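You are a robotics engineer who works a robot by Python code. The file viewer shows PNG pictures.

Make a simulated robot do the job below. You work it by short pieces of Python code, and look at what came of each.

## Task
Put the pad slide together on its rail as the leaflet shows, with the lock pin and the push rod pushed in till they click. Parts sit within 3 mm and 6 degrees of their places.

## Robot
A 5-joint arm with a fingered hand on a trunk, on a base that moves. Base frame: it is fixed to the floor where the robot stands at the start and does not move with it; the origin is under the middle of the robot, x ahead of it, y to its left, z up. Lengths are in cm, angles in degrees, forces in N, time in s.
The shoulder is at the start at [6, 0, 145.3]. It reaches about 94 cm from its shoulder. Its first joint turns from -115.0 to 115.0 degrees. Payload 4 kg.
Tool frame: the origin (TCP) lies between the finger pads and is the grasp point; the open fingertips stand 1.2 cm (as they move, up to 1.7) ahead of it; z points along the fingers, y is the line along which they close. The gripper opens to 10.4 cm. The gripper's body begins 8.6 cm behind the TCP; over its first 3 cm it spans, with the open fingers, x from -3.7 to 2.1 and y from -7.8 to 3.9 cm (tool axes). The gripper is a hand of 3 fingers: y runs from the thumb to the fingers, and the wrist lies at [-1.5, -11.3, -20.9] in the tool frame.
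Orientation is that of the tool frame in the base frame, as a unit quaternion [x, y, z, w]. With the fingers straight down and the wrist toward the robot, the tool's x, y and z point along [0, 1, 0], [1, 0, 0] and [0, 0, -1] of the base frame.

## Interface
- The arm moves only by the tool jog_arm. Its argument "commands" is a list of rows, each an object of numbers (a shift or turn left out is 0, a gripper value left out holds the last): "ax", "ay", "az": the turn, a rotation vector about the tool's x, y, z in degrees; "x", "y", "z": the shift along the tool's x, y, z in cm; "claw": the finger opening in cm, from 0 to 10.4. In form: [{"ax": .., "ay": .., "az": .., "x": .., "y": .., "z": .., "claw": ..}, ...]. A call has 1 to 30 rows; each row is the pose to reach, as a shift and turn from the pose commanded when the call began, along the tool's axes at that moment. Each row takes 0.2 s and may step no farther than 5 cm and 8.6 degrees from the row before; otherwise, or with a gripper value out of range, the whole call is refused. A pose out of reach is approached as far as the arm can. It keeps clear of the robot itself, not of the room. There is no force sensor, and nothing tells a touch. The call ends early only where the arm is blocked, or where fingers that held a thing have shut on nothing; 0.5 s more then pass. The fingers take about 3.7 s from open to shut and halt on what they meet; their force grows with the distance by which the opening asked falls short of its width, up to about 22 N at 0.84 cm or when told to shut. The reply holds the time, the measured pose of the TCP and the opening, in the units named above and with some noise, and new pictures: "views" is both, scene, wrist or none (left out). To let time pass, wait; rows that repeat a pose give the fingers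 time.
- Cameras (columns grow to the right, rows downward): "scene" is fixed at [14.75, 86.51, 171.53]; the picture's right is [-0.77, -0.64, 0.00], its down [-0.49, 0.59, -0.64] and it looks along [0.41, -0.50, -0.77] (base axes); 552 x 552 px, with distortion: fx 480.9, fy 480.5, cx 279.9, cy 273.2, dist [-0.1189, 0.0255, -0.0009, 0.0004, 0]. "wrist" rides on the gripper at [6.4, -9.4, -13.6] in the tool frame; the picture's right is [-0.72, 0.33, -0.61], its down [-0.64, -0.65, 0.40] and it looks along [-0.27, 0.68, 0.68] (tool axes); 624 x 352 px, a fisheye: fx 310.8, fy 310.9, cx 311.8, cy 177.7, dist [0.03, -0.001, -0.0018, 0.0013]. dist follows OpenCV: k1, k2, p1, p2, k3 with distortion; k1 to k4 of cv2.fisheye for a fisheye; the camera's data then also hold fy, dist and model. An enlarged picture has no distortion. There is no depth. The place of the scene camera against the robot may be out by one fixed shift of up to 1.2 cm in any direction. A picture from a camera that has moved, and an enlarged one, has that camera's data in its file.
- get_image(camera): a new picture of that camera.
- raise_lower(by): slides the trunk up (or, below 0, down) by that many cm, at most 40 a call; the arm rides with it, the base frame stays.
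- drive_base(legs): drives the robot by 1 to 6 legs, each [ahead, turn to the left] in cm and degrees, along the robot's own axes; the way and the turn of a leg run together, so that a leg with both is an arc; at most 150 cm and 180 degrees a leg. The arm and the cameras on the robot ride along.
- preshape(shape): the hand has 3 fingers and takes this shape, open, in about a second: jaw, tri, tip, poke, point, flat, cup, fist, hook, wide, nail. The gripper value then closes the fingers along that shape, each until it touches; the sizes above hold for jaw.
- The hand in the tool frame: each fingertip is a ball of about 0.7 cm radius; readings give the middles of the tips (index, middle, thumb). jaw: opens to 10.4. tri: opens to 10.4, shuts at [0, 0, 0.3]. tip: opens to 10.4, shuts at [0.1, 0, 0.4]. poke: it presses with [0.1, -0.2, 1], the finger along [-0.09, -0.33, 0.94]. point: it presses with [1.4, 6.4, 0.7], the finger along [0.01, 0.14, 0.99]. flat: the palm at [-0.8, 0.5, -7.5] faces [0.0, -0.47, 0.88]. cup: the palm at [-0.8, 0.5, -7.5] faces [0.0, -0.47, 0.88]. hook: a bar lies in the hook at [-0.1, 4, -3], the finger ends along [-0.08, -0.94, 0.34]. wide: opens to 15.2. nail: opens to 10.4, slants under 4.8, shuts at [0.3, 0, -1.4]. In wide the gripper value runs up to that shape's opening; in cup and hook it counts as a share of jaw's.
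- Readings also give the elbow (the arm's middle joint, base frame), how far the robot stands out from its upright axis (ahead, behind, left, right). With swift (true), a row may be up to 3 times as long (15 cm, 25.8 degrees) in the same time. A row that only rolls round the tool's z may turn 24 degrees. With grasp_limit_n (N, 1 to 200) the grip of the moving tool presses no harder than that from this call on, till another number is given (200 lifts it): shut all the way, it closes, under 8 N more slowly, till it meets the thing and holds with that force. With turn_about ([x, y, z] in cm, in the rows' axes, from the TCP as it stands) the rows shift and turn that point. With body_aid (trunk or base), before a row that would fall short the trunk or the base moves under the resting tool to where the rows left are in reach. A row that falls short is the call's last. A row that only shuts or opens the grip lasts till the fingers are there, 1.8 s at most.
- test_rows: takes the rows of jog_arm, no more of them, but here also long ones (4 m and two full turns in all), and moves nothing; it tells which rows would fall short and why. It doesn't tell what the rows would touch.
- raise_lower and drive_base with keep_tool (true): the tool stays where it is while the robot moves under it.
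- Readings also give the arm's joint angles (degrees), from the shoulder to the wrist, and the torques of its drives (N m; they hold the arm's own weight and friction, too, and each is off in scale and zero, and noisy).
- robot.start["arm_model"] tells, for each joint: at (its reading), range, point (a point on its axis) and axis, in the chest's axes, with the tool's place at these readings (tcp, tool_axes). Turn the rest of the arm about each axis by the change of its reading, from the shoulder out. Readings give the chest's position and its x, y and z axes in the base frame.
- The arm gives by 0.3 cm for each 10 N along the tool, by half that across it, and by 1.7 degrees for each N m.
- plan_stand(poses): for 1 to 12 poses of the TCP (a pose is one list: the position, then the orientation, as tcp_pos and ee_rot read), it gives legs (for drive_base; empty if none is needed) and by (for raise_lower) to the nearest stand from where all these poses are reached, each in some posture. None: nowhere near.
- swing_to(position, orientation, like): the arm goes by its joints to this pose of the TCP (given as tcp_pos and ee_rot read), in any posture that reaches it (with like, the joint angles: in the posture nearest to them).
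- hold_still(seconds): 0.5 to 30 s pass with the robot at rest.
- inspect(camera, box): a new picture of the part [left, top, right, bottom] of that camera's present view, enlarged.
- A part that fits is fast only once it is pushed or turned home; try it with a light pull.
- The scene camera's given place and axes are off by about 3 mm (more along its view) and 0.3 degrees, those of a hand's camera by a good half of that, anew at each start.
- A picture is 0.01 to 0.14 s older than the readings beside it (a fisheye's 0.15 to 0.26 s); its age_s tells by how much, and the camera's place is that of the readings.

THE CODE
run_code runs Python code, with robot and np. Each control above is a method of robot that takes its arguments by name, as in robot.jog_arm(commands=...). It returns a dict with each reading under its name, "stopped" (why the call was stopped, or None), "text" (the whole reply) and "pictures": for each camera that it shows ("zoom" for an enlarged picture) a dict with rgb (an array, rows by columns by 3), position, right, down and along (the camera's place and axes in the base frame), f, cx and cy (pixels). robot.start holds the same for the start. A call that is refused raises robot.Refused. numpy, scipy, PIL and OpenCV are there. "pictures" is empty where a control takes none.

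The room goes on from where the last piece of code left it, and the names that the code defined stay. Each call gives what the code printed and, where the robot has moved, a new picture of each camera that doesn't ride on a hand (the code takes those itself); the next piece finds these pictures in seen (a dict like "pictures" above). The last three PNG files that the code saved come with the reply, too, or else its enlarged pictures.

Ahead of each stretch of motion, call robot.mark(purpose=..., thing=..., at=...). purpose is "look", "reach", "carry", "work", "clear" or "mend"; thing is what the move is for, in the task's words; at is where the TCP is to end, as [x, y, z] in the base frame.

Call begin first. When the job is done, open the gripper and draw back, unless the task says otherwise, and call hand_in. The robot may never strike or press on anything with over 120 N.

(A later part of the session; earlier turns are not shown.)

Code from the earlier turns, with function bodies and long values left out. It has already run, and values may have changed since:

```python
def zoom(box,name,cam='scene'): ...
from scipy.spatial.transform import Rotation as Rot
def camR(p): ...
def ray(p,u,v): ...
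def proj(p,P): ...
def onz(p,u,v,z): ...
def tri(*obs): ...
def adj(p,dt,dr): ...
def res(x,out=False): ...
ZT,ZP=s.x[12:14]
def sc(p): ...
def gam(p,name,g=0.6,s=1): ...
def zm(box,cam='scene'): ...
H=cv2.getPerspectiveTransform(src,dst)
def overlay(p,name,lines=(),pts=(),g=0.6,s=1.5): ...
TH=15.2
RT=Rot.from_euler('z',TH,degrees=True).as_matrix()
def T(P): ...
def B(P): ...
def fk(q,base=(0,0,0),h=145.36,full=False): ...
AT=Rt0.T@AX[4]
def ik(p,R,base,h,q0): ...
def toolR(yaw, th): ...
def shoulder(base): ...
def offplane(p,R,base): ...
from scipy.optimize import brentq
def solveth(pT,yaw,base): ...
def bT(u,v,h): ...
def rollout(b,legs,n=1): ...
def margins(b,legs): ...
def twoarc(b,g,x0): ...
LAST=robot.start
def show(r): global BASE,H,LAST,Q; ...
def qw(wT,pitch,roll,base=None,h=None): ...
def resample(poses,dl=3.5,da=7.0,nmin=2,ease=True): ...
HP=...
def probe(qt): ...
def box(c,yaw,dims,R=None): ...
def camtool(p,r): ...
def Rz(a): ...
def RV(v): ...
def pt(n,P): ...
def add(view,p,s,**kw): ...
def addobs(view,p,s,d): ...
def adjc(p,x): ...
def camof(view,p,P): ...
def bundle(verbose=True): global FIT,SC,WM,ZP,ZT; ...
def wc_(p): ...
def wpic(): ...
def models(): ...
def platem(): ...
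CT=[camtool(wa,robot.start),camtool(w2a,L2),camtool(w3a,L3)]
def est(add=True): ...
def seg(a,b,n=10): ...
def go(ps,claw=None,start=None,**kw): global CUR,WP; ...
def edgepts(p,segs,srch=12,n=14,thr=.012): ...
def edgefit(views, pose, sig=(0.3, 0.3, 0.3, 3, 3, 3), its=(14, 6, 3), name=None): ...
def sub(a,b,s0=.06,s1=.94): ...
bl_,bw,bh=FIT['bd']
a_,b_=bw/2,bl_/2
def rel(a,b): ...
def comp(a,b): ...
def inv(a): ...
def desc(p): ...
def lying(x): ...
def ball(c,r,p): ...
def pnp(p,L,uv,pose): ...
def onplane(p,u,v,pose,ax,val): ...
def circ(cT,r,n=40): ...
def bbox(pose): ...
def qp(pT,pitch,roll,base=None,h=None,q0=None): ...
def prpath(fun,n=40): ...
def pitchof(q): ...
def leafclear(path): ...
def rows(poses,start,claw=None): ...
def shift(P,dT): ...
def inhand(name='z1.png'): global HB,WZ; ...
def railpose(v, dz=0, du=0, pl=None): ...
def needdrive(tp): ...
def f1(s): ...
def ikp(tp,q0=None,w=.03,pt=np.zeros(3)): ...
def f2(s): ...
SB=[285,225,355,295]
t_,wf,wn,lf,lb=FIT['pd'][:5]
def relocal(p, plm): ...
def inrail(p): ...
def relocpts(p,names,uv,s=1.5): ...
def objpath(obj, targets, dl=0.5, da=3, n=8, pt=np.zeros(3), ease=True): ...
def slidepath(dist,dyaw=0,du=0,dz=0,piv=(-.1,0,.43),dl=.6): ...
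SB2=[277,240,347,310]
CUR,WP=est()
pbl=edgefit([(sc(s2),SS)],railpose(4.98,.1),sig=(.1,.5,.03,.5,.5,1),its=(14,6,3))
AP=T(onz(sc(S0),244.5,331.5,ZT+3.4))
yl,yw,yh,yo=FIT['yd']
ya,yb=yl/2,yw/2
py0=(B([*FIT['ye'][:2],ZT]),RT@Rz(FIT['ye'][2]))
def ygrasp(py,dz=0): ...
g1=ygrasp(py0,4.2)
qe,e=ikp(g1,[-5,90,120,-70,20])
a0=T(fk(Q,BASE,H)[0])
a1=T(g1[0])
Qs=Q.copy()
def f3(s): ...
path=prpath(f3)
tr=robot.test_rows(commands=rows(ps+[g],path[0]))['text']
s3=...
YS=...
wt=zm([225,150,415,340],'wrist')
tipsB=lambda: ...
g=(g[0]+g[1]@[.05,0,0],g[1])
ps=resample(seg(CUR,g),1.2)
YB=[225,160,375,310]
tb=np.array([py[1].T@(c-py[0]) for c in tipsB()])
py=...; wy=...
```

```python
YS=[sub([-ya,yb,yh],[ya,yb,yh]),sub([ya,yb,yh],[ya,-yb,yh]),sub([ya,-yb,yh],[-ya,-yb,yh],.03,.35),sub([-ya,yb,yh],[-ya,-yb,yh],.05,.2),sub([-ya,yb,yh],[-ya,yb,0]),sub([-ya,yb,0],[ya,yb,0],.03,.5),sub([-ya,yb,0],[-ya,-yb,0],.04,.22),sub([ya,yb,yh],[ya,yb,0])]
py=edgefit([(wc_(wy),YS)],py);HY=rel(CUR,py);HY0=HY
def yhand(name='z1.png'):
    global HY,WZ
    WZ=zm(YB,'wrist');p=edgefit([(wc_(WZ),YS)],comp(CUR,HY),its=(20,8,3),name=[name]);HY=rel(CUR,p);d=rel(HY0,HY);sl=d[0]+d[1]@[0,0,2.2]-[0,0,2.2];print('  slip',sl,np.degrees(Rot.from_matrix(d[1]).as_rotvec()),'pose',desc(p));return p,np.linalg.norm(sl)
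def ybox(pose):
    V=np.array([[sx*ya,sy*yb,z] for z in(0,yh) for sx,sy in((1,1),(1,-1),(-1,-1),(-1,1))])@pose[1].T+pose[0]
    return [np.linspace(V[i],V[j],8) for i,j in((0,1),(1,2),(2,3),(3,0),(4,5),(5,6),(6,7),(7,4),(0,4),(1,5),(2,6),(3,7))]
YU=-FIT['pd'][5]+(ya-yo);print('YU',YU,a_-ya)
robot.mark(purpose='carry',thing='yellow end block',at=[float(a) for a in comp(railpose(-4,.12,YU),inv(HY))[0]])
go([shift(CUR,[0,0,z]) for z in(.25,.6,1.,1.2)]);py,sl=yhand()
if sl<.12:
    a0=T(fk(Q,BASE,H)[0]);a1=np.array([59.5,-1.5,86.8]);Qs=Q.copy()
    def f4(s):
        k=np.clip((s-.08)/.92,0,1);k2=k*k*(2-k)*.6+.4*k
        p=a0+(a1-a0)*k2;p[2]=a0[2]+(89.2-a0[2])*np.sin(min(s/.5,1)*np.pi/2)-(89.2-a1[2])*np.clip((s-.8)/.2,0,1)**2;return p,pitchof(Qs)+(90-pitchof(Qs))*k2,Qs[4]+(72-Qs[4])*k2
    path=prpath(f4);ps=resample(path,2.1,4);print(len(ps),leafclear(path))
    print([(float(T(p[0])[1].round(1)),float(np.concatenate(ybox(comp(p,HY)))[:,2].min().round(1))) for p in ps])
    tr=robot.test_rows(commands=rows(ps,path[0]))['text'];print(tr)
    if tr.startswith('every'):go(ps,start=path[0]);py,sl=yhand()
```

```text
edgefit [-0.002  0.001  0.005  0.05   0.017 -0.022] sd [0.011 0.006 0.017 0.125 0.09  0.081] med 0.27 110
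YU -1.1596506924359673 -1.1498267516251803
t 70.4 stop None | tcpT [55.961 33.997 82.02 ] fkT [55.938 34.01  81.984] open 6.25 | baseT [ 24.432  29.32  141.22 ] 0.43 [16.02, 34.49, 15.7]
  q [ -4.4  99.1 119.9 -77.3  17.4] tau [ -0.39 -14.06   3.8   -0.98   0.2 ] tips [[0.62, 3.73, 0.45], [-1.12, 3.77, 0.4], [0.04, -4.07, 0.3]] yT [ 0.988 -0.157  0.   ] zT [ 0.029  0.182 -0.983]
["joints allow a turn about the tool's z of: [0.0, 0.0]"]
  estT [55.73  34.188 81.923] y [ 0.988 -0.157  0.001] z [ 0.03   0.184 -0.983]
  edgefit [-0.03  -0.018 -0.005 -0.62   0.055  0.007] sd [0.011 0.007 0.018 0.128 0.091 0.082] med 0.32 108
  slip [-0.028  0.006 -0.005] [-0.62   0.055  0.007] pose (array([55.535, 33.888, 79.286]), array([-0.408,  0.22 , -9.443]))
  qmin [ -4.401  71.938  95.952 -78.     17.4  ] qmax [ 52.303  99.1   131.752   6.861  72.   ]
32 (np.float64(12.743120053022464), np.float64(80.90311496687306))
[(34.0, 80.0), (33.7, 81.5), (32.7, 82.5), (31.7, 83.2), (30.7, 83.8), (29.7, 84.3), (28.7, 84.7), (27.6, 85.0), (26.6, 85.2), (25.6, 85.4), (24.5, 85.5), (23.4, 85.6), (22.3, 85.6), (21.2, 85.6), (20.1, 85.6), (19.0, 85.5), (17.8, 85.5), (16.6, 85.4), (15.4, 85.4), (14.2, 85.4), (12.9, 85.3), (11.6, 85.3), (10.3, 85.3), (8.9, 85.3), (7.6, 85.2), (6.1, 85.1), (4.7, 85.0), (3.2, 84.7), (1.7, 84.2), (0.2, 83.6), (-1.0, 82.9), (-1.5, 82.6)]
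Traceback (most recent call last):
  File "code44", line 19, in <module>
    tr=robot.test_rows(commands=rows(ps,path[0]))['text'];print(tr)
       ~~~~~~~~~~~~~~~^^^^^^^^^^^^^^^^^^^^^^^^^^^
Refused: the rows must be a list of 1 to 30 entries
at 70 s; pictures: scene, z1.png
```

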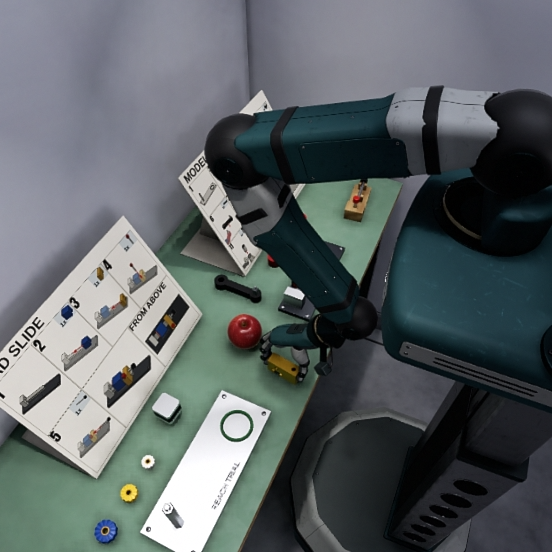

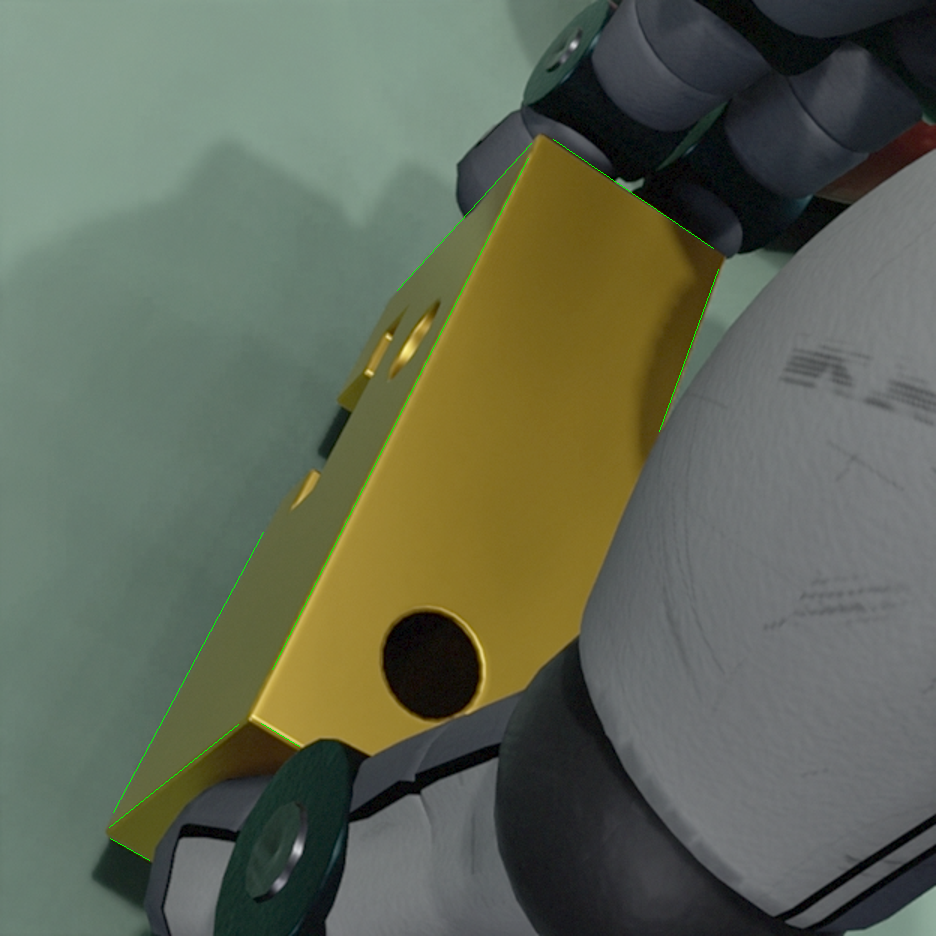

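```python
def f4(s):
    k=np.clip((s-.08)/.92,0,1);k2=k*k*(2-k)*.6+.4*k
    p=a0+(a1-a0)*k2;p[2]=a0[2]+(89.2-a0[2])*np.sin(min(s/.5,1)*np.pi/2)-(89.2-a1[2])*np.clip((s-.8)/.2,0,1)**2;return p,pitchof(Qs)+(90-pitchof(Qs))*k2,Qs[4]+(-45-Qs[4])*(k2*.6+.4*np.sin(k2*np.pi/2))
path=prpath(f4);ps=resample(path,2.1,4);print(len(ps),leafclear(path),T(path[-1][1][:,1]))
print([(float(T(p[0])[1].round(1)),float(np.concatenate(ybox(comp(p,HY)))[:,2].min().round(1))) for p in ps])
apc=min(np.linalg.norm(T(p+HP@R.T)-AP,axis=1).min() for p,R in path)-3.9;print('apple',apc)
tr=robot.test_rows(commands=rows(ps,path[0]))['text'];print(tr)
if tr.startswith('every') and apc>1:go(ps,start=path[0]);py,sl=yhand();overlay(wc_(WP),'z2.png',platem(),g=.7,s=2)
```

```text
qmin [ -4.401  71.097  87.427 -78.    -45.   ] qmax [ 45.205  99.1   131.588  13.459  17.4  ]
21 (np.float64(10.482430183748251), np.float64(80.90311496687306)) [ 0.799  0.003 -0.602]
[(34.0, 80.0), (33.7, 81.5), (32.3, 82.8), (30.6, 83.9), (28.8, 84.7), (26.8, 85.3), (24.8, 85.6), (22.8, 85.8), (20.8, 85.7), (18.7, 85.6), (16.7, 85.5), (14.6, 85.4), (12.6, 85.4), (10.5, 85.3), (8.5, 85.2), (6.4, 85.1), (4.4, 84.9), (2.4, 84.4), (0.5, 83.7), (-0.9, 83.0), (-1.5, 82.6)]
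apple 1.1803159397080631
every row is in reach
fingertips at the last pose, as now bent (base frame): [[60.3, 15.5, 84.3], [60.8, 13.9, 84.2], [54.5, 13.3, 89.1]]
t 75.2 stop None | tcpT [59.414 -1.314 86.86 ] fkT [59.414 -1.402 86.841] open 6.02 | baseT [ 24.442  29.317 141.22 ] 0.43 [16.02, 34.49, 15.7]
  q [ 45.2  78.9  88.   12.9 -45. ] tau [  0.32 -20.58  -2.18   0.16   0.03] tips [[0.62, 3.73, 0.45], [-1.12, 3.77, 0.4], [-0.04, -4.01, 0.31]] yT [ 0.801  0.002 -0.599] zT [-0.599 -0.005 -0.801]
["joints allow a turn about the tool's z of: [0.0, 0.0]"]
  estT [59.162 -1.366 87.009] y [ 0.8    0.001 -0.6  ] z [-0.6   -0.005 -0.8  ]
  edgefit [ 0.028 -0.038 -0.004 -0.435 -0.119  0.357] sd [0.011 0.007 0.019 0.117 0.097 0.079] med 0.26 108
  slip [-0.005 -0.015 -0.009] [-1.054 -0.062  0.365] pose (array([57.553, -2.229, 85.063]), array([-11.481,  36.833,   3.809]))
at 75 s; pictures: scene, z1.png, z2.png
```

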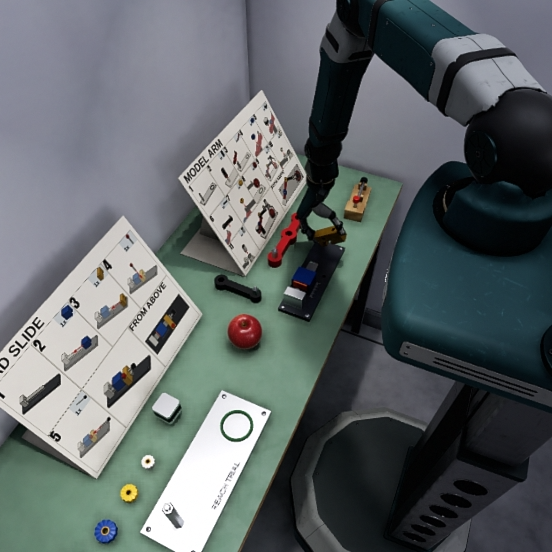

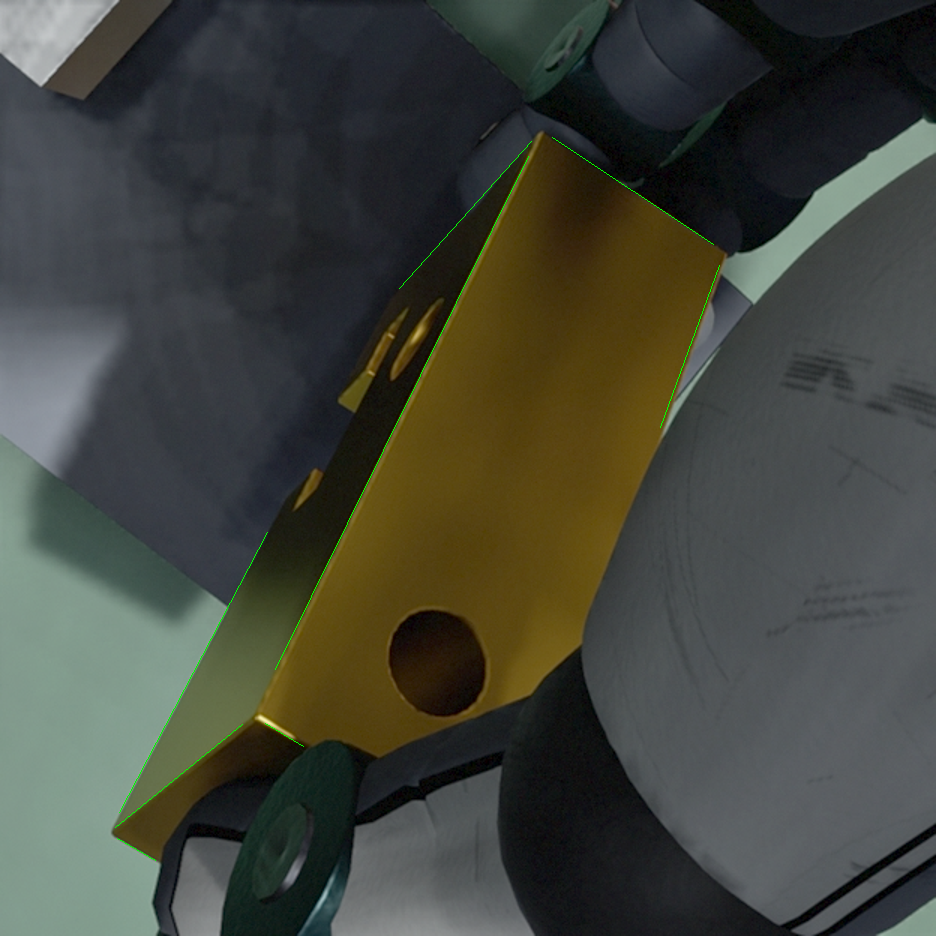

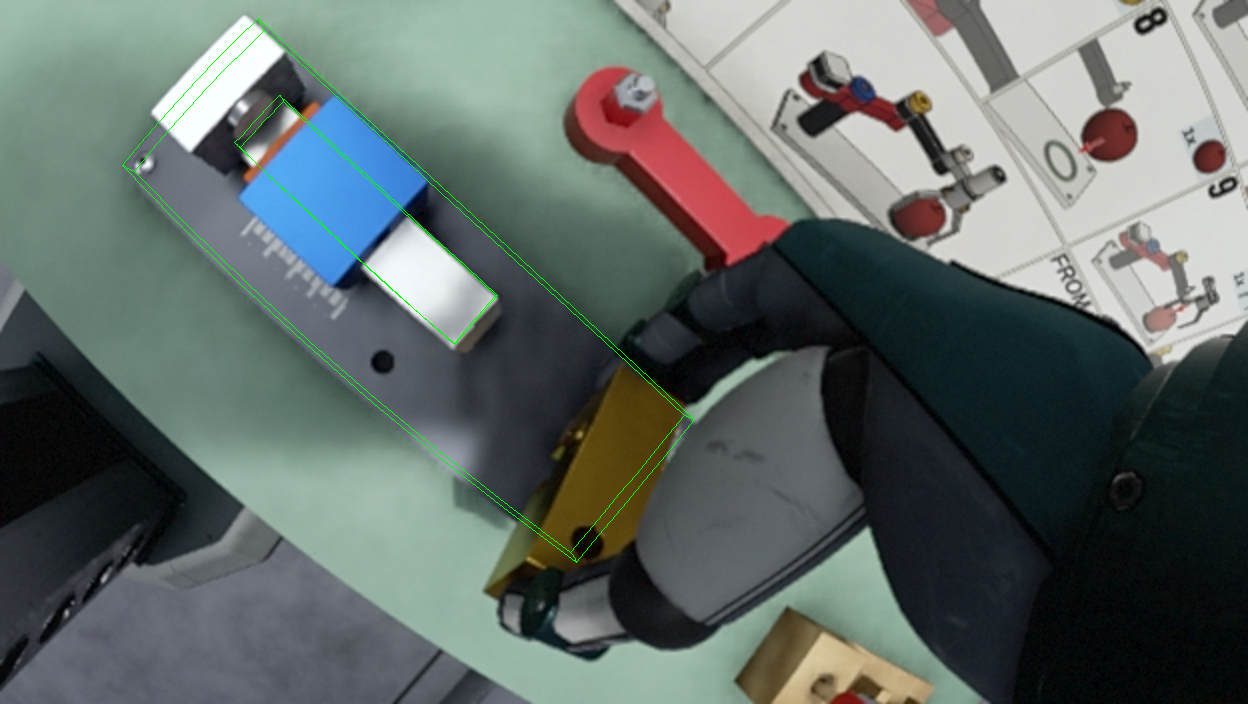

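```python
tp=comp(railpose(-2.2,.12,YU),inv(HY));a=T(tp[1]@AT);print(a,np.degrees(np.arctan2(a[1],a[0])))
def mklegs(t1,hf,L):return [[0,t1],[L,hf-(BASE[2]-TH)-t1]]
for t1,hf in((-88,-88),(-100,-80),(-110,-80),(-115,-75)):
    L=brentq(lambda L:offplane(tp[0],tp[1],rollout(BASE,mklegs(t1,hf,L))[-1]),10,50);legs=mklegs(t1,hf,L);bs=rollout(BASE,legs,10);b2=bs[-1]
    qq=np.array([qp(T(CUR[0]),90,0,base=b,q0=[-40,80,100]) for b in bs]);print(t1,hf,round(L,1),T([b2[0],b2[1],0]),margins(BASE,legs),qq[:,0].min().round(1))
    for v in(-4,0):
        t2=comp(railpose(v,.12,YU),inv(HY));print('   ',ik(t2[0],t2[1],b2,H,[-90,90,110,-60,20]))
```

```text
[ 0.604  0.157 -0.781] 14.537167211081846
-88 -88 31.5 [25.658 -2.127  0.   ] {'wall': np.float64(9.5), 'column': np.float64(11.2), 'legR': np.float64(11.3), 'legL': np.float64(33.7)} -96.9
    (array([-100.073,   92.367,  111.683,  -62.63 ,   16.745]), array([-0.061,  0.118, -0.   , -0.334, -0.172, -0.271]))
    (array([-105.462,   91.992,  110.196,  -60.757,   21.114]), array([ 0.082, -0.128,  0.   ,  0.372,  0.239,  0.322]))
-100 -80 31.8 [24.56  -2.283  0.   ] {'wall': np.float64(9.2), 'column': np.float64(9.4), 'legR': np.float64(12.2), 'legL': np.float64(33.7)} -89.0
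    (array([-92.09 ,  92.225, 111.384, -62.189,  16.759]), array([-0.06 ,  0.116, -0.   , -0.331, -0.171, -0.269]))
    (array([-97.446,  91.864, 109.885, -60.319,  21.099]), array([ 0.081, -0.126,  0.   ,  0.37 ,  0.237,  0.32 ]))
-110 -80 32.8 [21.735 -3.016  0.   ] {'wall': np.float64(8.5), 'column': np.float64(6.9), 'legR': np.float64(13.3), 'legL': np.float64(33.7)} -89.4
    (array([-92.242,  90.934, 107.992, -57.51 ,  16.887]), array([-0.052,  0.101, -0.   , -0.309, -0.161, -0.254]))
    (array([-97.27 ,  90.722, 106.368, -55.664,  20.951]), array([ 0.07 , -0.111,  0.   ,  0.348,  0.221,  0.302]))
-115 -75 33.1 [21.737 -2.996  0.   ] {'wall': np.float64(8.3), 'column': np.float64(5.9), 'legR': np.float64(13.6), 'legL': np.float64(33.6)} -84.3
    (array([-87.217,  91.139, 108.635, -58.357,  16.865]), array([-0.054,  0.103, -0.   , -0.313, -0.162, -0.256]))
    (array([-92.301,  90.9  , 107.034, -56.507,  20.977]), array([ 0.072, -0.113,  0.   ,  0.352,  0.224,  0.305]))
at 75 s; pictures: none, as the robot has not moved
```

```python
t1,hf=-98,-78
L=brentq(lambda L:offplane(tp[0],tp[1],rollout(BASE,mklegs(t1,hf,L))[-1]),10,50);legs=[[float(round(x,1)) for x in l] for l in mklegs(t1,hf,L)];print(legs,margins(BASE,legs))
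r=robot.drive_base(legs=legs,keep_tool=True);show(r);print(r['text'].split('\n')[-1:]);CUR,WP=est();py,sl=yhand()
for v in(-4,-2.2,0):print(ikp(comp(railpose(v,.12,YU),inv(HY)),[-90,90,110,-60,20]))
```

```text
[[0.0, -98.0], [31.5, 19.6]] {'wall': np.float64(9.4), 'column': np.float64(10.0), 'legR': np.float64(11.9), 'legL': np.float64(33.7)}
t 95.6 stop None | tcpT [59.56  -0.929 86.86 ] fkT [59.736 -1.119 86.906] open 5.96 | baseT [ 26.251  -1.744 141.28 ] -76.95 [25.71, 5.15, -61.7]
  q [-84.9  75.7 106.9  -2.8   7.7] tau [  0.22 -18.05   0.18   0.1    0.06] tips [[0.57, 3.8, 0.4], [-1.12, 3.77, 0.4], [0.15, -3.99, 0.32]] yT [ 0.799  0.002 -0.601] zT [-0.601 -0.002 -0.799]
['chest axes: [[0.4733, -0.8809, 0.0004], [0.8809, 0.4733, -0.0003], [0.0001, 0.0005, 1.0]]']
  edgefit [ 0.012  0.2   -0.016  2.679 -0.038 -0.224] sd [0.011 0.006 0.018 0.125 0.094 0.084] med 0.25 103
  slip [ 0.006  0.081 -0.03 ] [ 1.625 -0.094  0.143] pose (array([57.641, -1.528, 84.785]), array([-8.741, 36.843,  2.803]))
(array([-88.588,  93.031, 113.577, -64.556,  14.69 ]), array([ 0.   , -0.   ,  0.   ,  0.073,  0.037,  0.057]))
(array([-91.377,  92.833, 112.997, -63.74 ,  16.975]), array([ 0.001, -0.001,  0.   ,  1.292,  0.735,  1.044]))
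(array([-94.686,  92.5  , 112.152, -62.427,  19.68 ]), array([ 0.002, -0.003,  0.   ,  2.643,  1.712,  2.214]))
at 96 s; pictures: scene, z1.png
```

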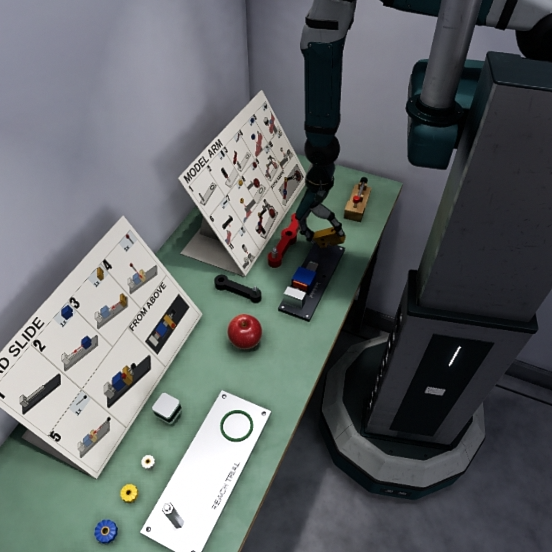

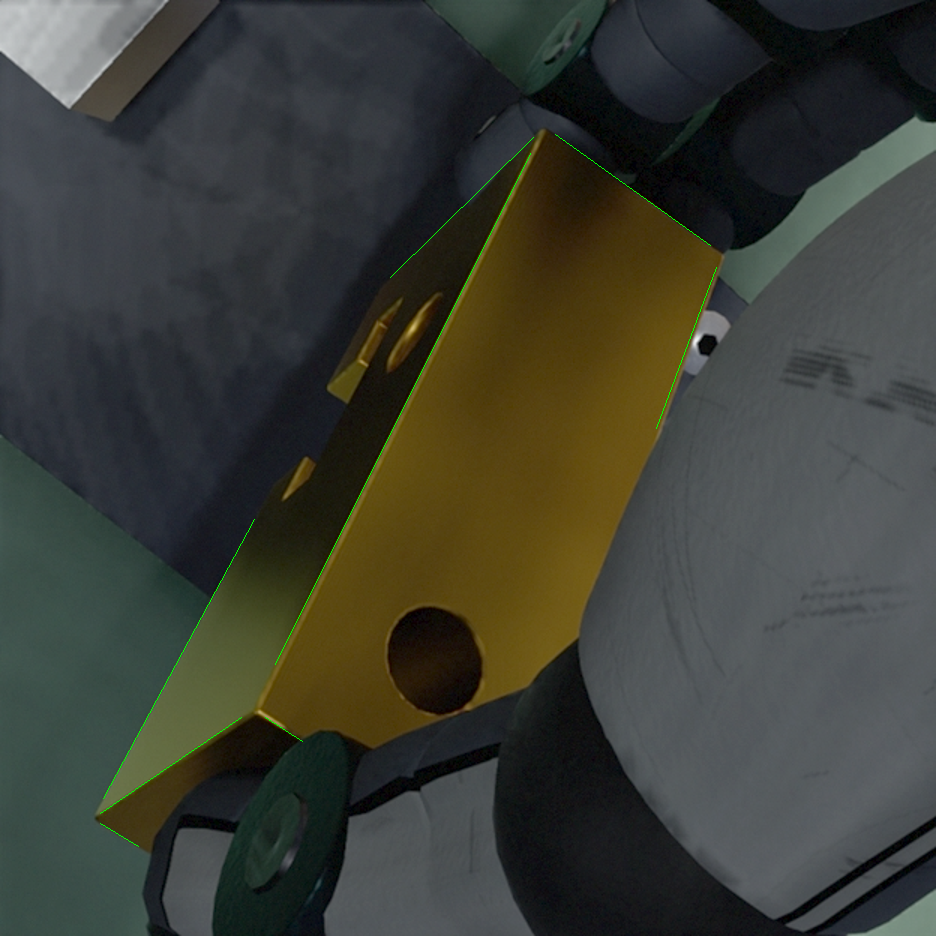

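```python
tp=comp(railpose(-4.1,.6,YU),inv(HY));qe,e=ikp(tp,[-90,90,110,-60,20]);print(qe,e)
a0=T(fk(Q,BASE,H)[0]);a1=T(fk(qe,BASE,H)[0]);Qs=Q.copy()
path=prpath(f2);ps=resample(path,1.2,4);print(len(ps))
print([(float(T(np.concatenate(ybox(comp(p,HY))))[:,2].min().round(1)),float(T(np.concatenate(ybox(comp(p,HY))))[:,1].max().round(1))) for p in ps])
tr=robot.test_rows(commands=rows(ps,path[0]))['text'];print(tr)
if tr.startswith('every'):
    go(ps+ps[-1:],start=path[0]);py,sl=yhand()
    wp1=zm([110,50,370,310],'wrist');overlay(wc_(wp1),'z2.png',platem()+[circ(pt('p_hole',FIT),.46)],g=.6,s=2)
    s1=zm(SB);overlay(sc(s1),'z3.png',ybox(py),s=2);print(inrail(py))
```

```text
[-88.431  92.27  114.499 -64.717  14.561] [ 0.    -0.     0.     0.003  0.001  0.002]
  qmin [-88.431  75.518 106.9   -64.717   7.7  ] qmax [-84.9    92.27  116.805  -2.8    14.561]
12
[(82.7, 0.1), (82.7, 0.2), (82.5, 0.5), (82.3, 0.7), (82.1, 0.9), (81.8, 1.1), (81.5, 1.3), (81.1, 1.6), (80.7, 1.8), (80.3, 2.0), (80.0, 2.2), (79.8, 2.3)]
every row is in reach
fingertips at the last pose, as now bent (base frame): [[60.5, 18.6, 82.1], [61.0, 17.0, 81.9], [53.1, 16.1, 82.1]]
t 98.5 stop None | tcpT [59.54  1.44 82.37] fkT [59.642  1.303 82.486] open 5.95 | baseT [ 26.253  -1.775 141.28 ] -76.99 [25.71, 5.16, -61.7]
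  q [-88.5  92.2 114.6 -64.7  14.7] tau [ -0.1  -16.11   2.86  -0.89   0.16] tips [[0.61, 3.71, 0.4], [-1.12, 3.77, 0.4], [0.15, -3.99, 0.32]] yT [ 1.    -0.003 -0.001] zT [-0.     0.155 -0.988]
["joints allow a turn about the tool's z of: [0.0, 0.0]"]
  estT [59.452  1.484 82.483] y [ 1.    -0.003 -0.   ] z [-0.     0.155 -0.988]
  edgefit [-0.025  0.003  0.006  0.702  0.294  0.299] sd [0.011 0.008 0.017 0.159 0.095 0.076] med 0.29 97
  slip [-0.008  0.057 -0.024] [2.326 0.197 0.447] pose (array([59.318,  1.239, 79.835]), array([ 0.735,  0.378, -0.147]))
(array([-1.413, -3.929,  0.644]), array([0.734, 0.38 , 0.25 ]))
at 98 s; pictures: scene, z1.png, z2.png, z3.png
```

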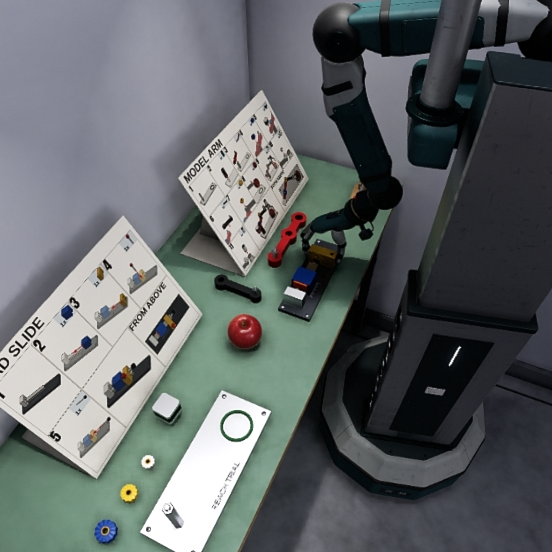

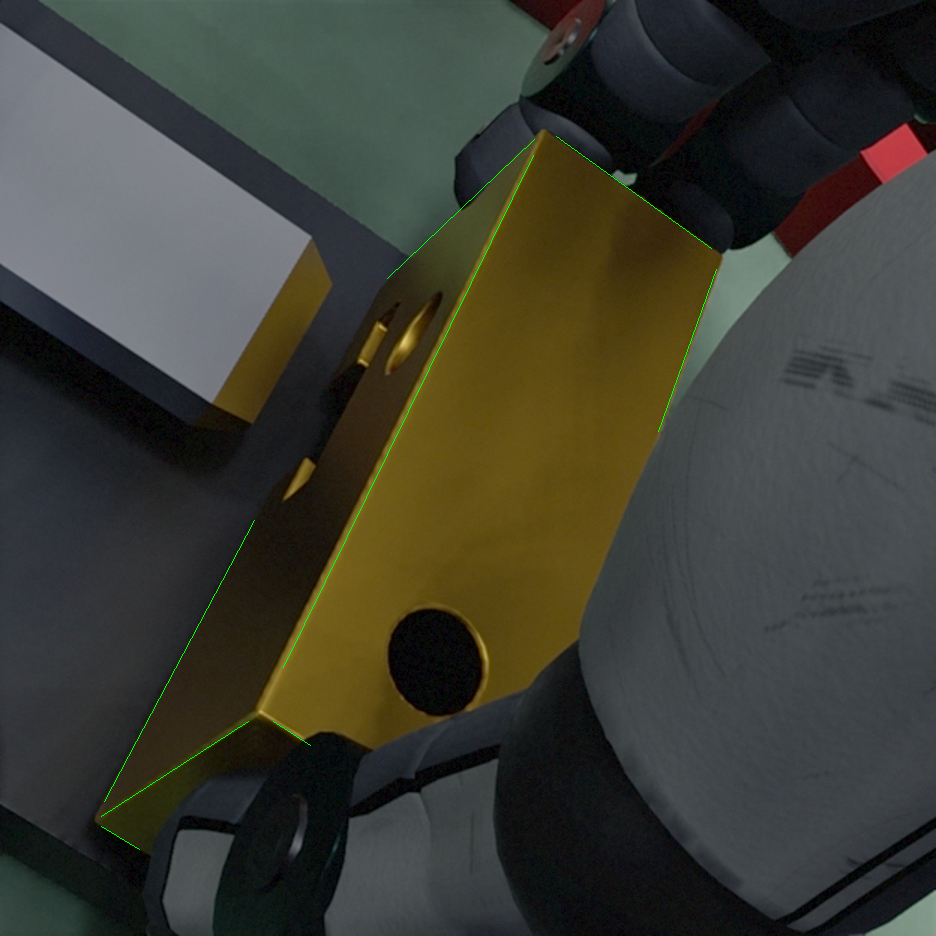

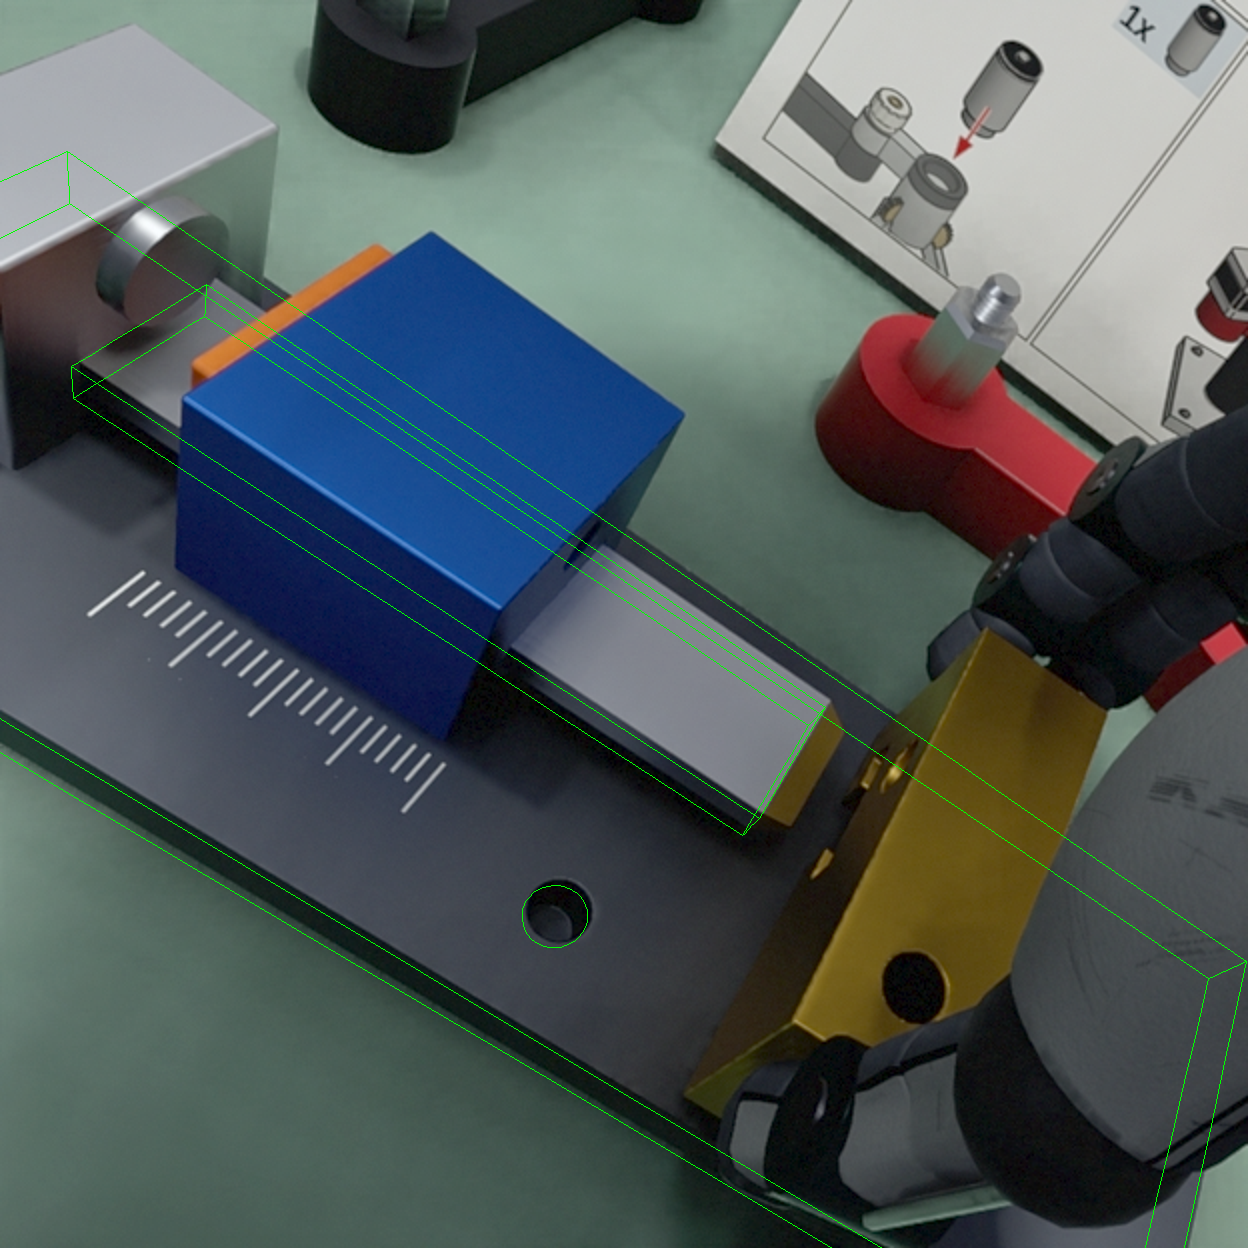

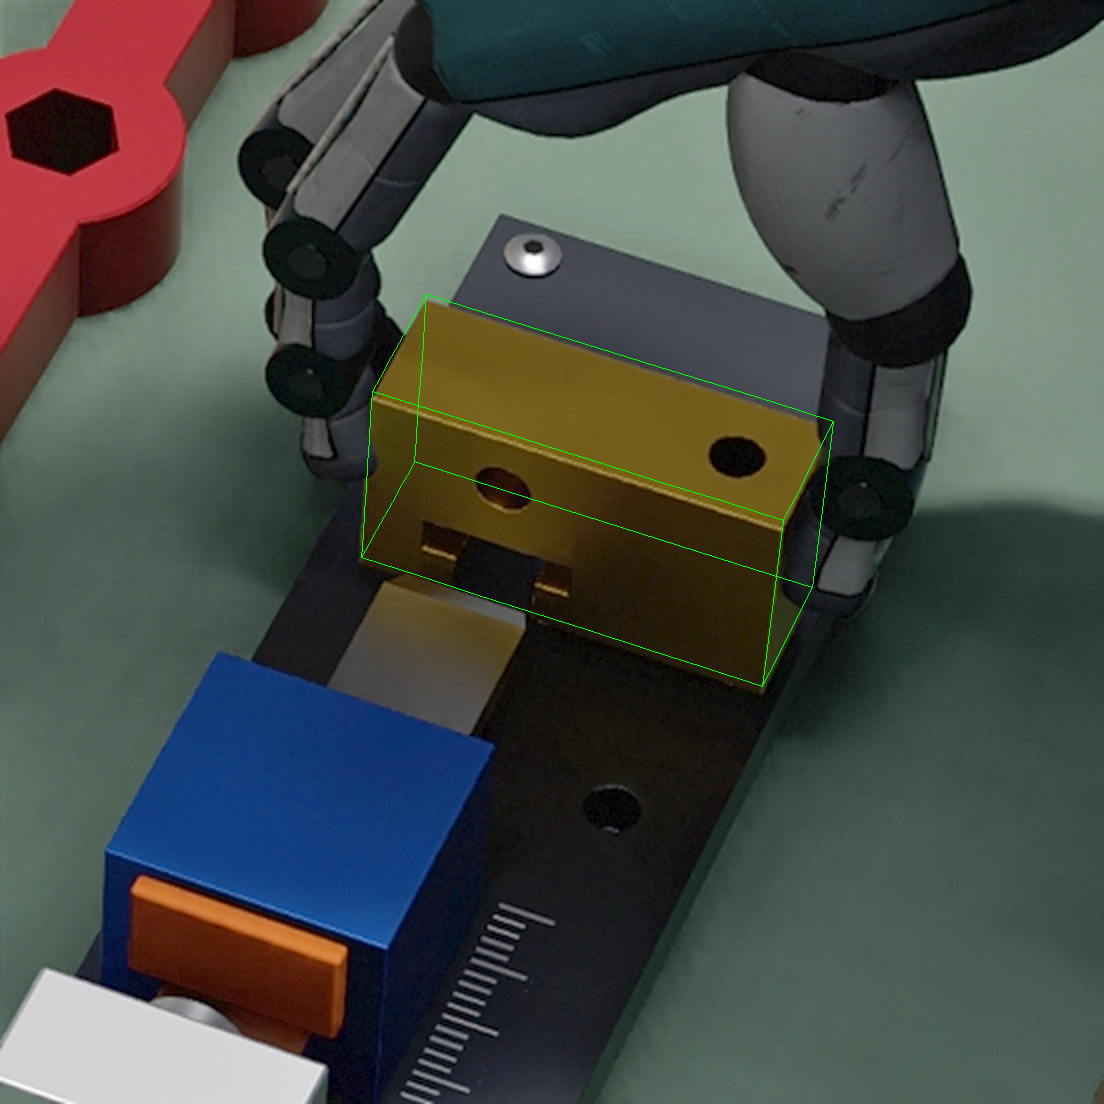

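```python
plm=relocpts(wc_(wp1),['p_hole','p_rn','p_rf','p_s1','p_s2'],[(558.5,911),(763,812),(830,699),(89,615),(403,811)],s=2)
YSS=[sub([-ya,yb,yh],[ya,yb,yh]),sub([ya,yb,yh],[ya,-yb,yh]),sub([ya,-yb,yh],[-ya,-yb,yh],.05,.9),sub([ya,yb,yh],[ya,yb,0]),sub([-ya,yb,yh],[-ya,yb,0]),sub([-ya,yb,yh],[-ya,-yb,yh],.1,.7)]
pyw=comp(comp(railpose(-6),inv(plm)),py)
py2=edgefit([(relocal(wc_(WZ),plm),YS),(sc(s1),YSS)],pyw,its=(8,4,3));print(inrail(pyw),inrail(py2),YU)
pr=relocal(wc_(wp1),plm)
BW=[sub([-a_,b_,bh],[a_,b_,bh]),sub([a_,b_,bh],[a_,-b_,bh]),sub([a_,-b_,bh],[-a_,-b_,bh]),sub([-a_,-b_,bh],[-a_,b_,bh]),sub([-a_,b_,bh],[-a_,b_,0]),sub([-a_,b_,0],[-a_,-b_,0]),sub([-a_,-b_,0],[-a_,-b_,bh])]
pbw=edgefit([(pr,BW)],pbl);print(inrail(pbw))
```

```text
reloc [ 0.072  0.006  0.106 -0.009 -0.023 -0.041] 0.9
  edgefit [ 0.02  -0.007 -0.034  0.035 -0.032  0.03 ] sd [0.01  0.008 0.015 0.161 0.099 0.078] med 0.62 165
(array([-1.487, -3.937,  0.539]), array([0.743, 0.403, 0.291])) (array([-1.467, -3.943,  0.505]), array([0.778, 0.371, 0.321])) -1.1596506924359673
  edgefit [-0.088  0.004  0.08   0.295  0.    -0.063] sd [0.035 0.033 0.038 0.377 0.262 0.286] med 0.2 85
(array([-0.018,  4.917,  0.187]), array([-0.076, -0.157, -0.308]))
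at 98 s; pictures: none, as the robot has not moved
```

```python
st,ps=objpath(py2,[railpose(-3.65,.12,YU),railpose(-2.1,.12,YU)],dl=.3,pt=np.array([-YU,yb,1]))
robot.mark(purpose='work',thing='yellow end block',at=[float(a) for a in ps[-1][0]+B([0,2.1,0])])
go(ps+ps[-1:],start=st);py,sl=yhand()
def autoreloc(box=[80,80,340,340],name='z2.png',extra=()):
    p=wc_(zm(box,'wrist'));M=rel(railpose(-6),pbw);sg=[(M[0]+M[1]@a,M[0]+M[1]@b) for a,b in BW]+[sub([-wn,7,0],[-wn,13,0])]+list(extra)
    return edgefit([(p,sg)],plm,sig=(.3,.3,.3,.15,.15,.15),its=(14,6,3),name=[name])
plm=autoreloc();s1=zm(SB)
pyw=comp(comp(railpose(-6),inv(plm)),py)
py2=edgefit([(relocal(wc_(WZ),plm),YS),(sc(s1),YSS)],pyw,its=(8,4,3));print(inrail(pyw),inrail(py2),YU);overlay(sc(s1),'z3.png',ybox(py2),s=2)
```

```text
end err [ 0.001 -0.002  0.     1.792  1.009  1.441] [-91.175  92.564 112.925 -63.528  16.676]
t 100.6 stop None | tcpT [59.886  3.283 82.07 ] fkT [59.922  3.032 82.068] open 6.27 | baseT [ 26.25   -1.785 141.28 ] -76.99 [25.71, 5.15, -61.7]
  q [-91.1  92.6 113.  -63.6  16.8] tau [  0.19 -15.11   2.17  -0.7    0.17] tips [[0.61, 3.71, 0.4], [-1.12, 3.77, 0.4], [-0.01, -4.12, 0.34]] yT [ 1.     0.013 -0.004] zT [-0.006  0.177 -0.984]
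["joints allow a turn about the tool's z of: [0.0, 0.0]"]
  estT [59.733  3.39  82.157] y [ 1.     0.014 -0.002] z [-0.005  0.179 -0.984]
  edgefit [-0.165  0.043  0.143 -0.111  0.415 -0.212] sd [0.013 0.007 0.018 0.141 0.106 0.084] med 0.42 108
  slip [-0.157  0.097  0.12 ] [2.214 0.616 0.243] pose (array([59.434,  3.241, 79.65 ]), array([1.981, 0.915, 0.607]))
  edgefit [-0.102  0.205  0.095 -0.011  0.05  -0.028] sd [0.028 0.012 0.037 0.136 0.125 0.121] med 0.24 101
  edgefit [ 0.173 -0.042 -0.18  -0.061 -0.946  0.179] sd [0.01  0.007 0.014 0.128 0.099 0.095] med 0.48 180
(array([-1.287, -2.139,  0.258]), array([1.998, 0.895, 1.074])) (array([-1.116, -2.171,  0.075]), array([ 1.947, -0.054,  1.237])) -1.1596506924359673
at 101 s; pictures: scene, z1.png, z2.png, z3.png
```

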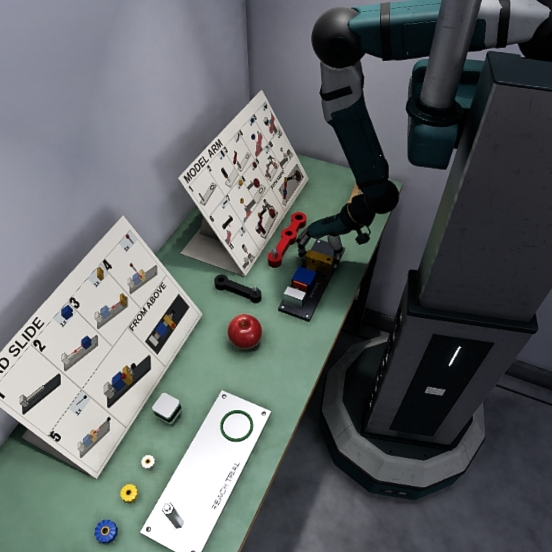

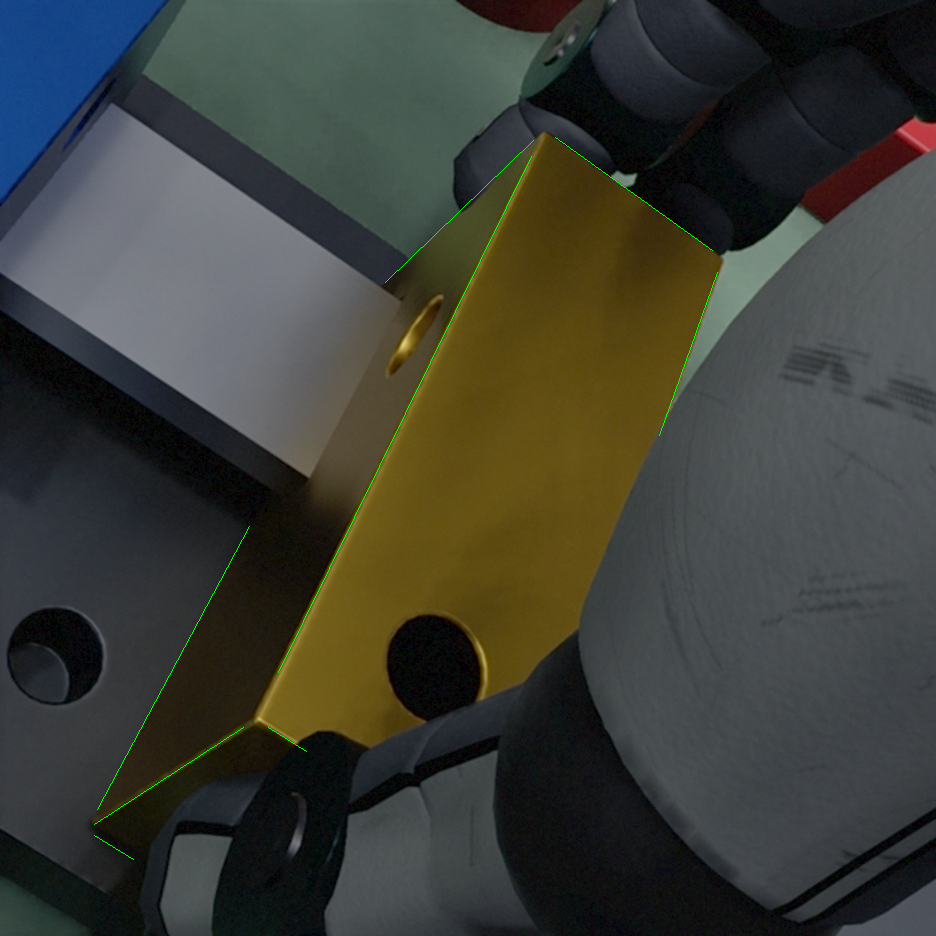

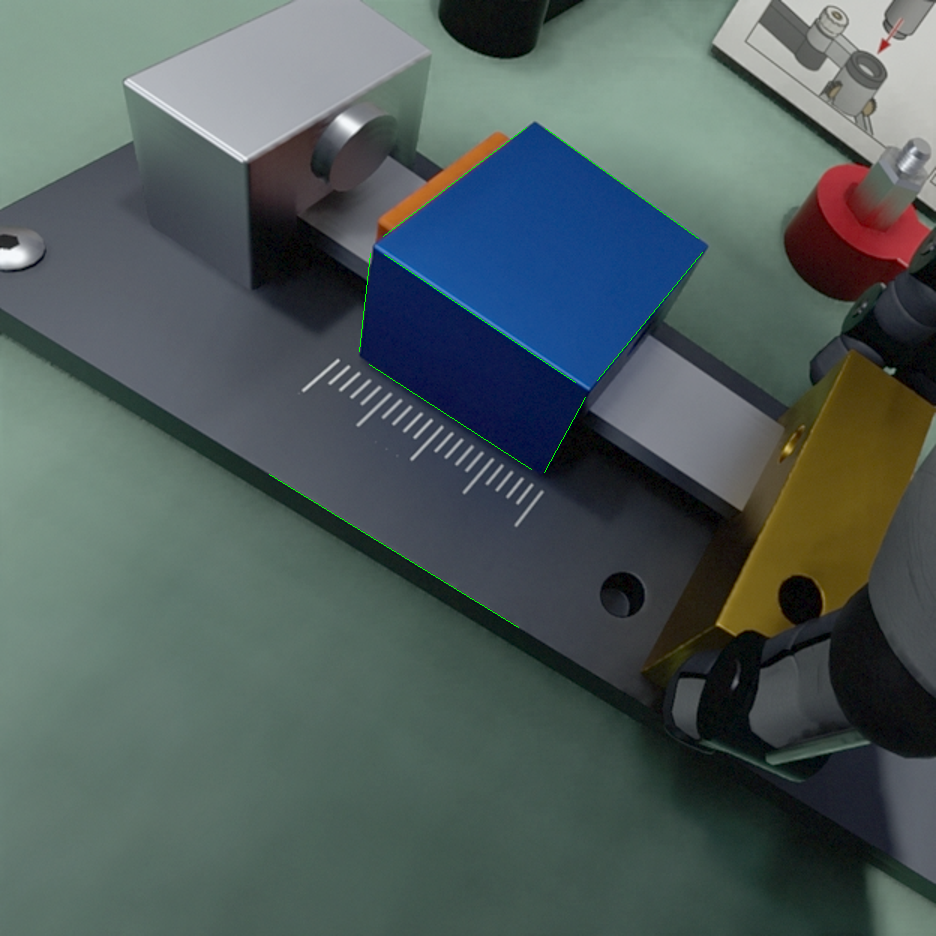

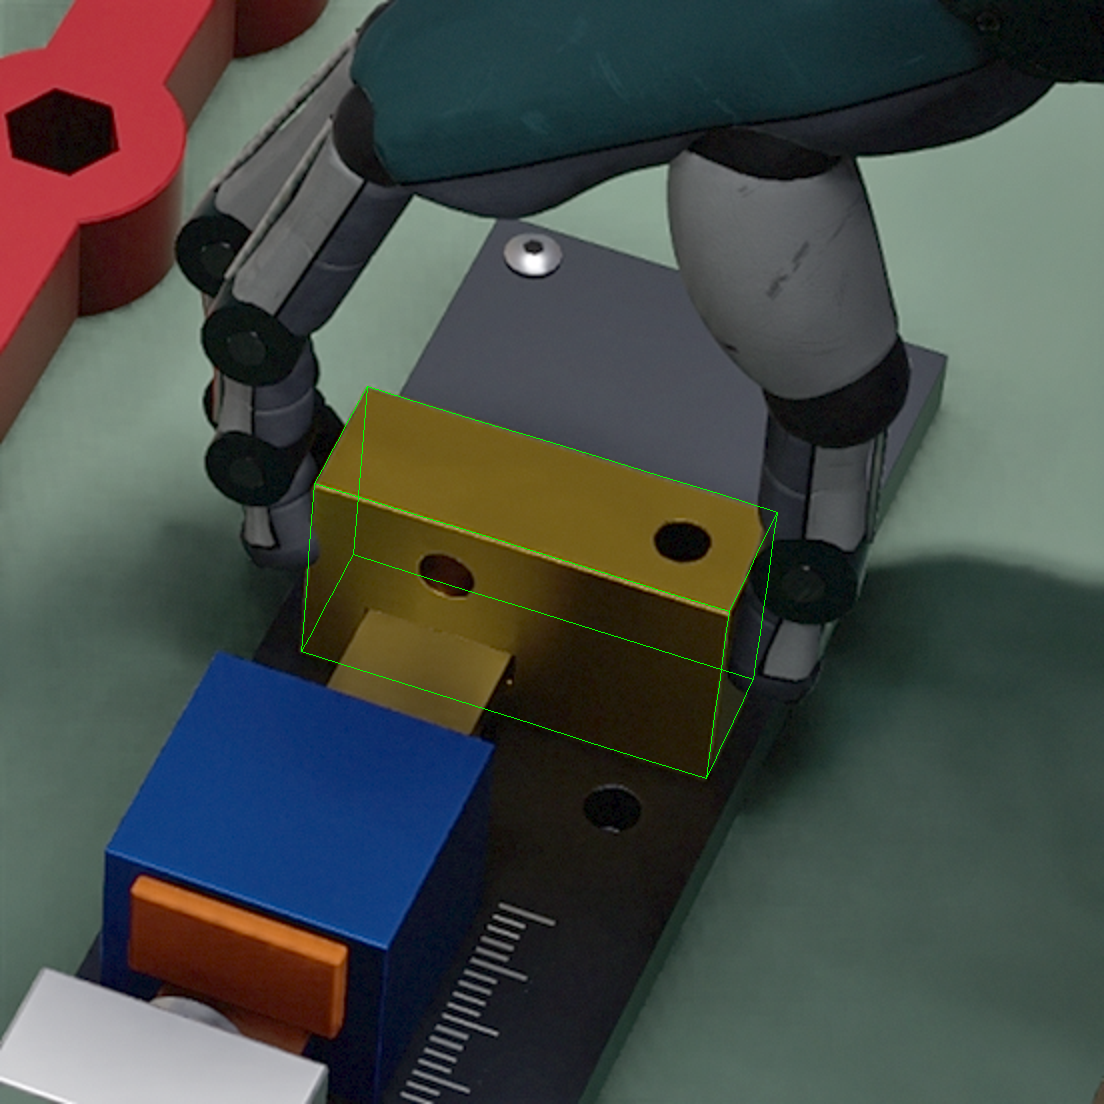

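```python
st,ps=slidepath(2.17,dyaw=-1.2,du=-.03,dz=.02,piv=(-.12,0,.38),dl=.4)
go(ps+ps[-1:]*2,start=st,claw=0,grasp_limit_n=9)
YS2=YS[:6]+YS[7:]
def ymeasure(g):
    global plm,WZ,s1
    plm=autoreloc();s1=zm(SB2);WZ=zm(YB,'wrist');pr=relocal(wc_(WZ),plm)
    p=edgefit([(pr,YS2),(sc(s1),YSS)],g,its=(16,8,4,3),name=['z1.png','z3.png']);print(inrail(p),'hole',[rel(railpose(0),comp(p,(np.array([-ya+yo,0,z]),np.eye(3))))[0] for z in(0,1.5,yh)]);return p
py2=ymeasure(comp(railpose(0,.1,YU),(np.zeros(3),RV([1.5,0,0]))))
```

```text
pivot 3.5 (array([-94.115,  93.032, 112.19 , -64.154,  22.203]), array([-0.   ,  0.   , -0.   , -0.005, -0.003, -0.004]))
t 102.7 stop None | tcpT [59.745  5.28  82.11 ] fkT [59.927  5.072 82.089] open 6.46 | baseT [ 26.248  -1.795 141.28 ] -77.0 [25.71, 5.15, -61.7]
  q [-94.   93.1 112.2 -64.4  21.7] tau [ -0.25 -14.68   2.74  -0.46   0.18] tips [[0.59, 3.82, 0.44], [-1.12, 3.77, 0.4], [-0.01, -4.12, 0.34]] yT [ 1.    -0.002 -0.   ] zT [ 0.     0.232 -0.973]
["joints allow a turn about the tool's z of: [0.0, 0.0]"]
  estT [59.616  5.262 82.06 ] y [ 1.    -0.003 -0.   ] z [ 0.001  0.232 -0.973]
  edgefit [-0.099 -0.251 -0.121  0.022  0.052 -0.033] sd [0.027 0.011 0.038 0.136 0.127 0.122] med 0.22 104
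  edgefit [ 0.014 -0.159 -0.009 -0.998 -0.347  0.522] sd [0.016 0.008 0.016 0.162 0.142 0.08 ] med 0.61 166
(array([-1.146, -0.159,  0.087]), array([ 0.502, -0.354,  0.517])) hole [array([-3.396, -0.179,  0.073]), array([-3.405, -0.193,  1.573]), array([-3.419, -0.213,  3.937])]
at 103 s; pictures: scene, z2.png, z1.png, z3.png
```

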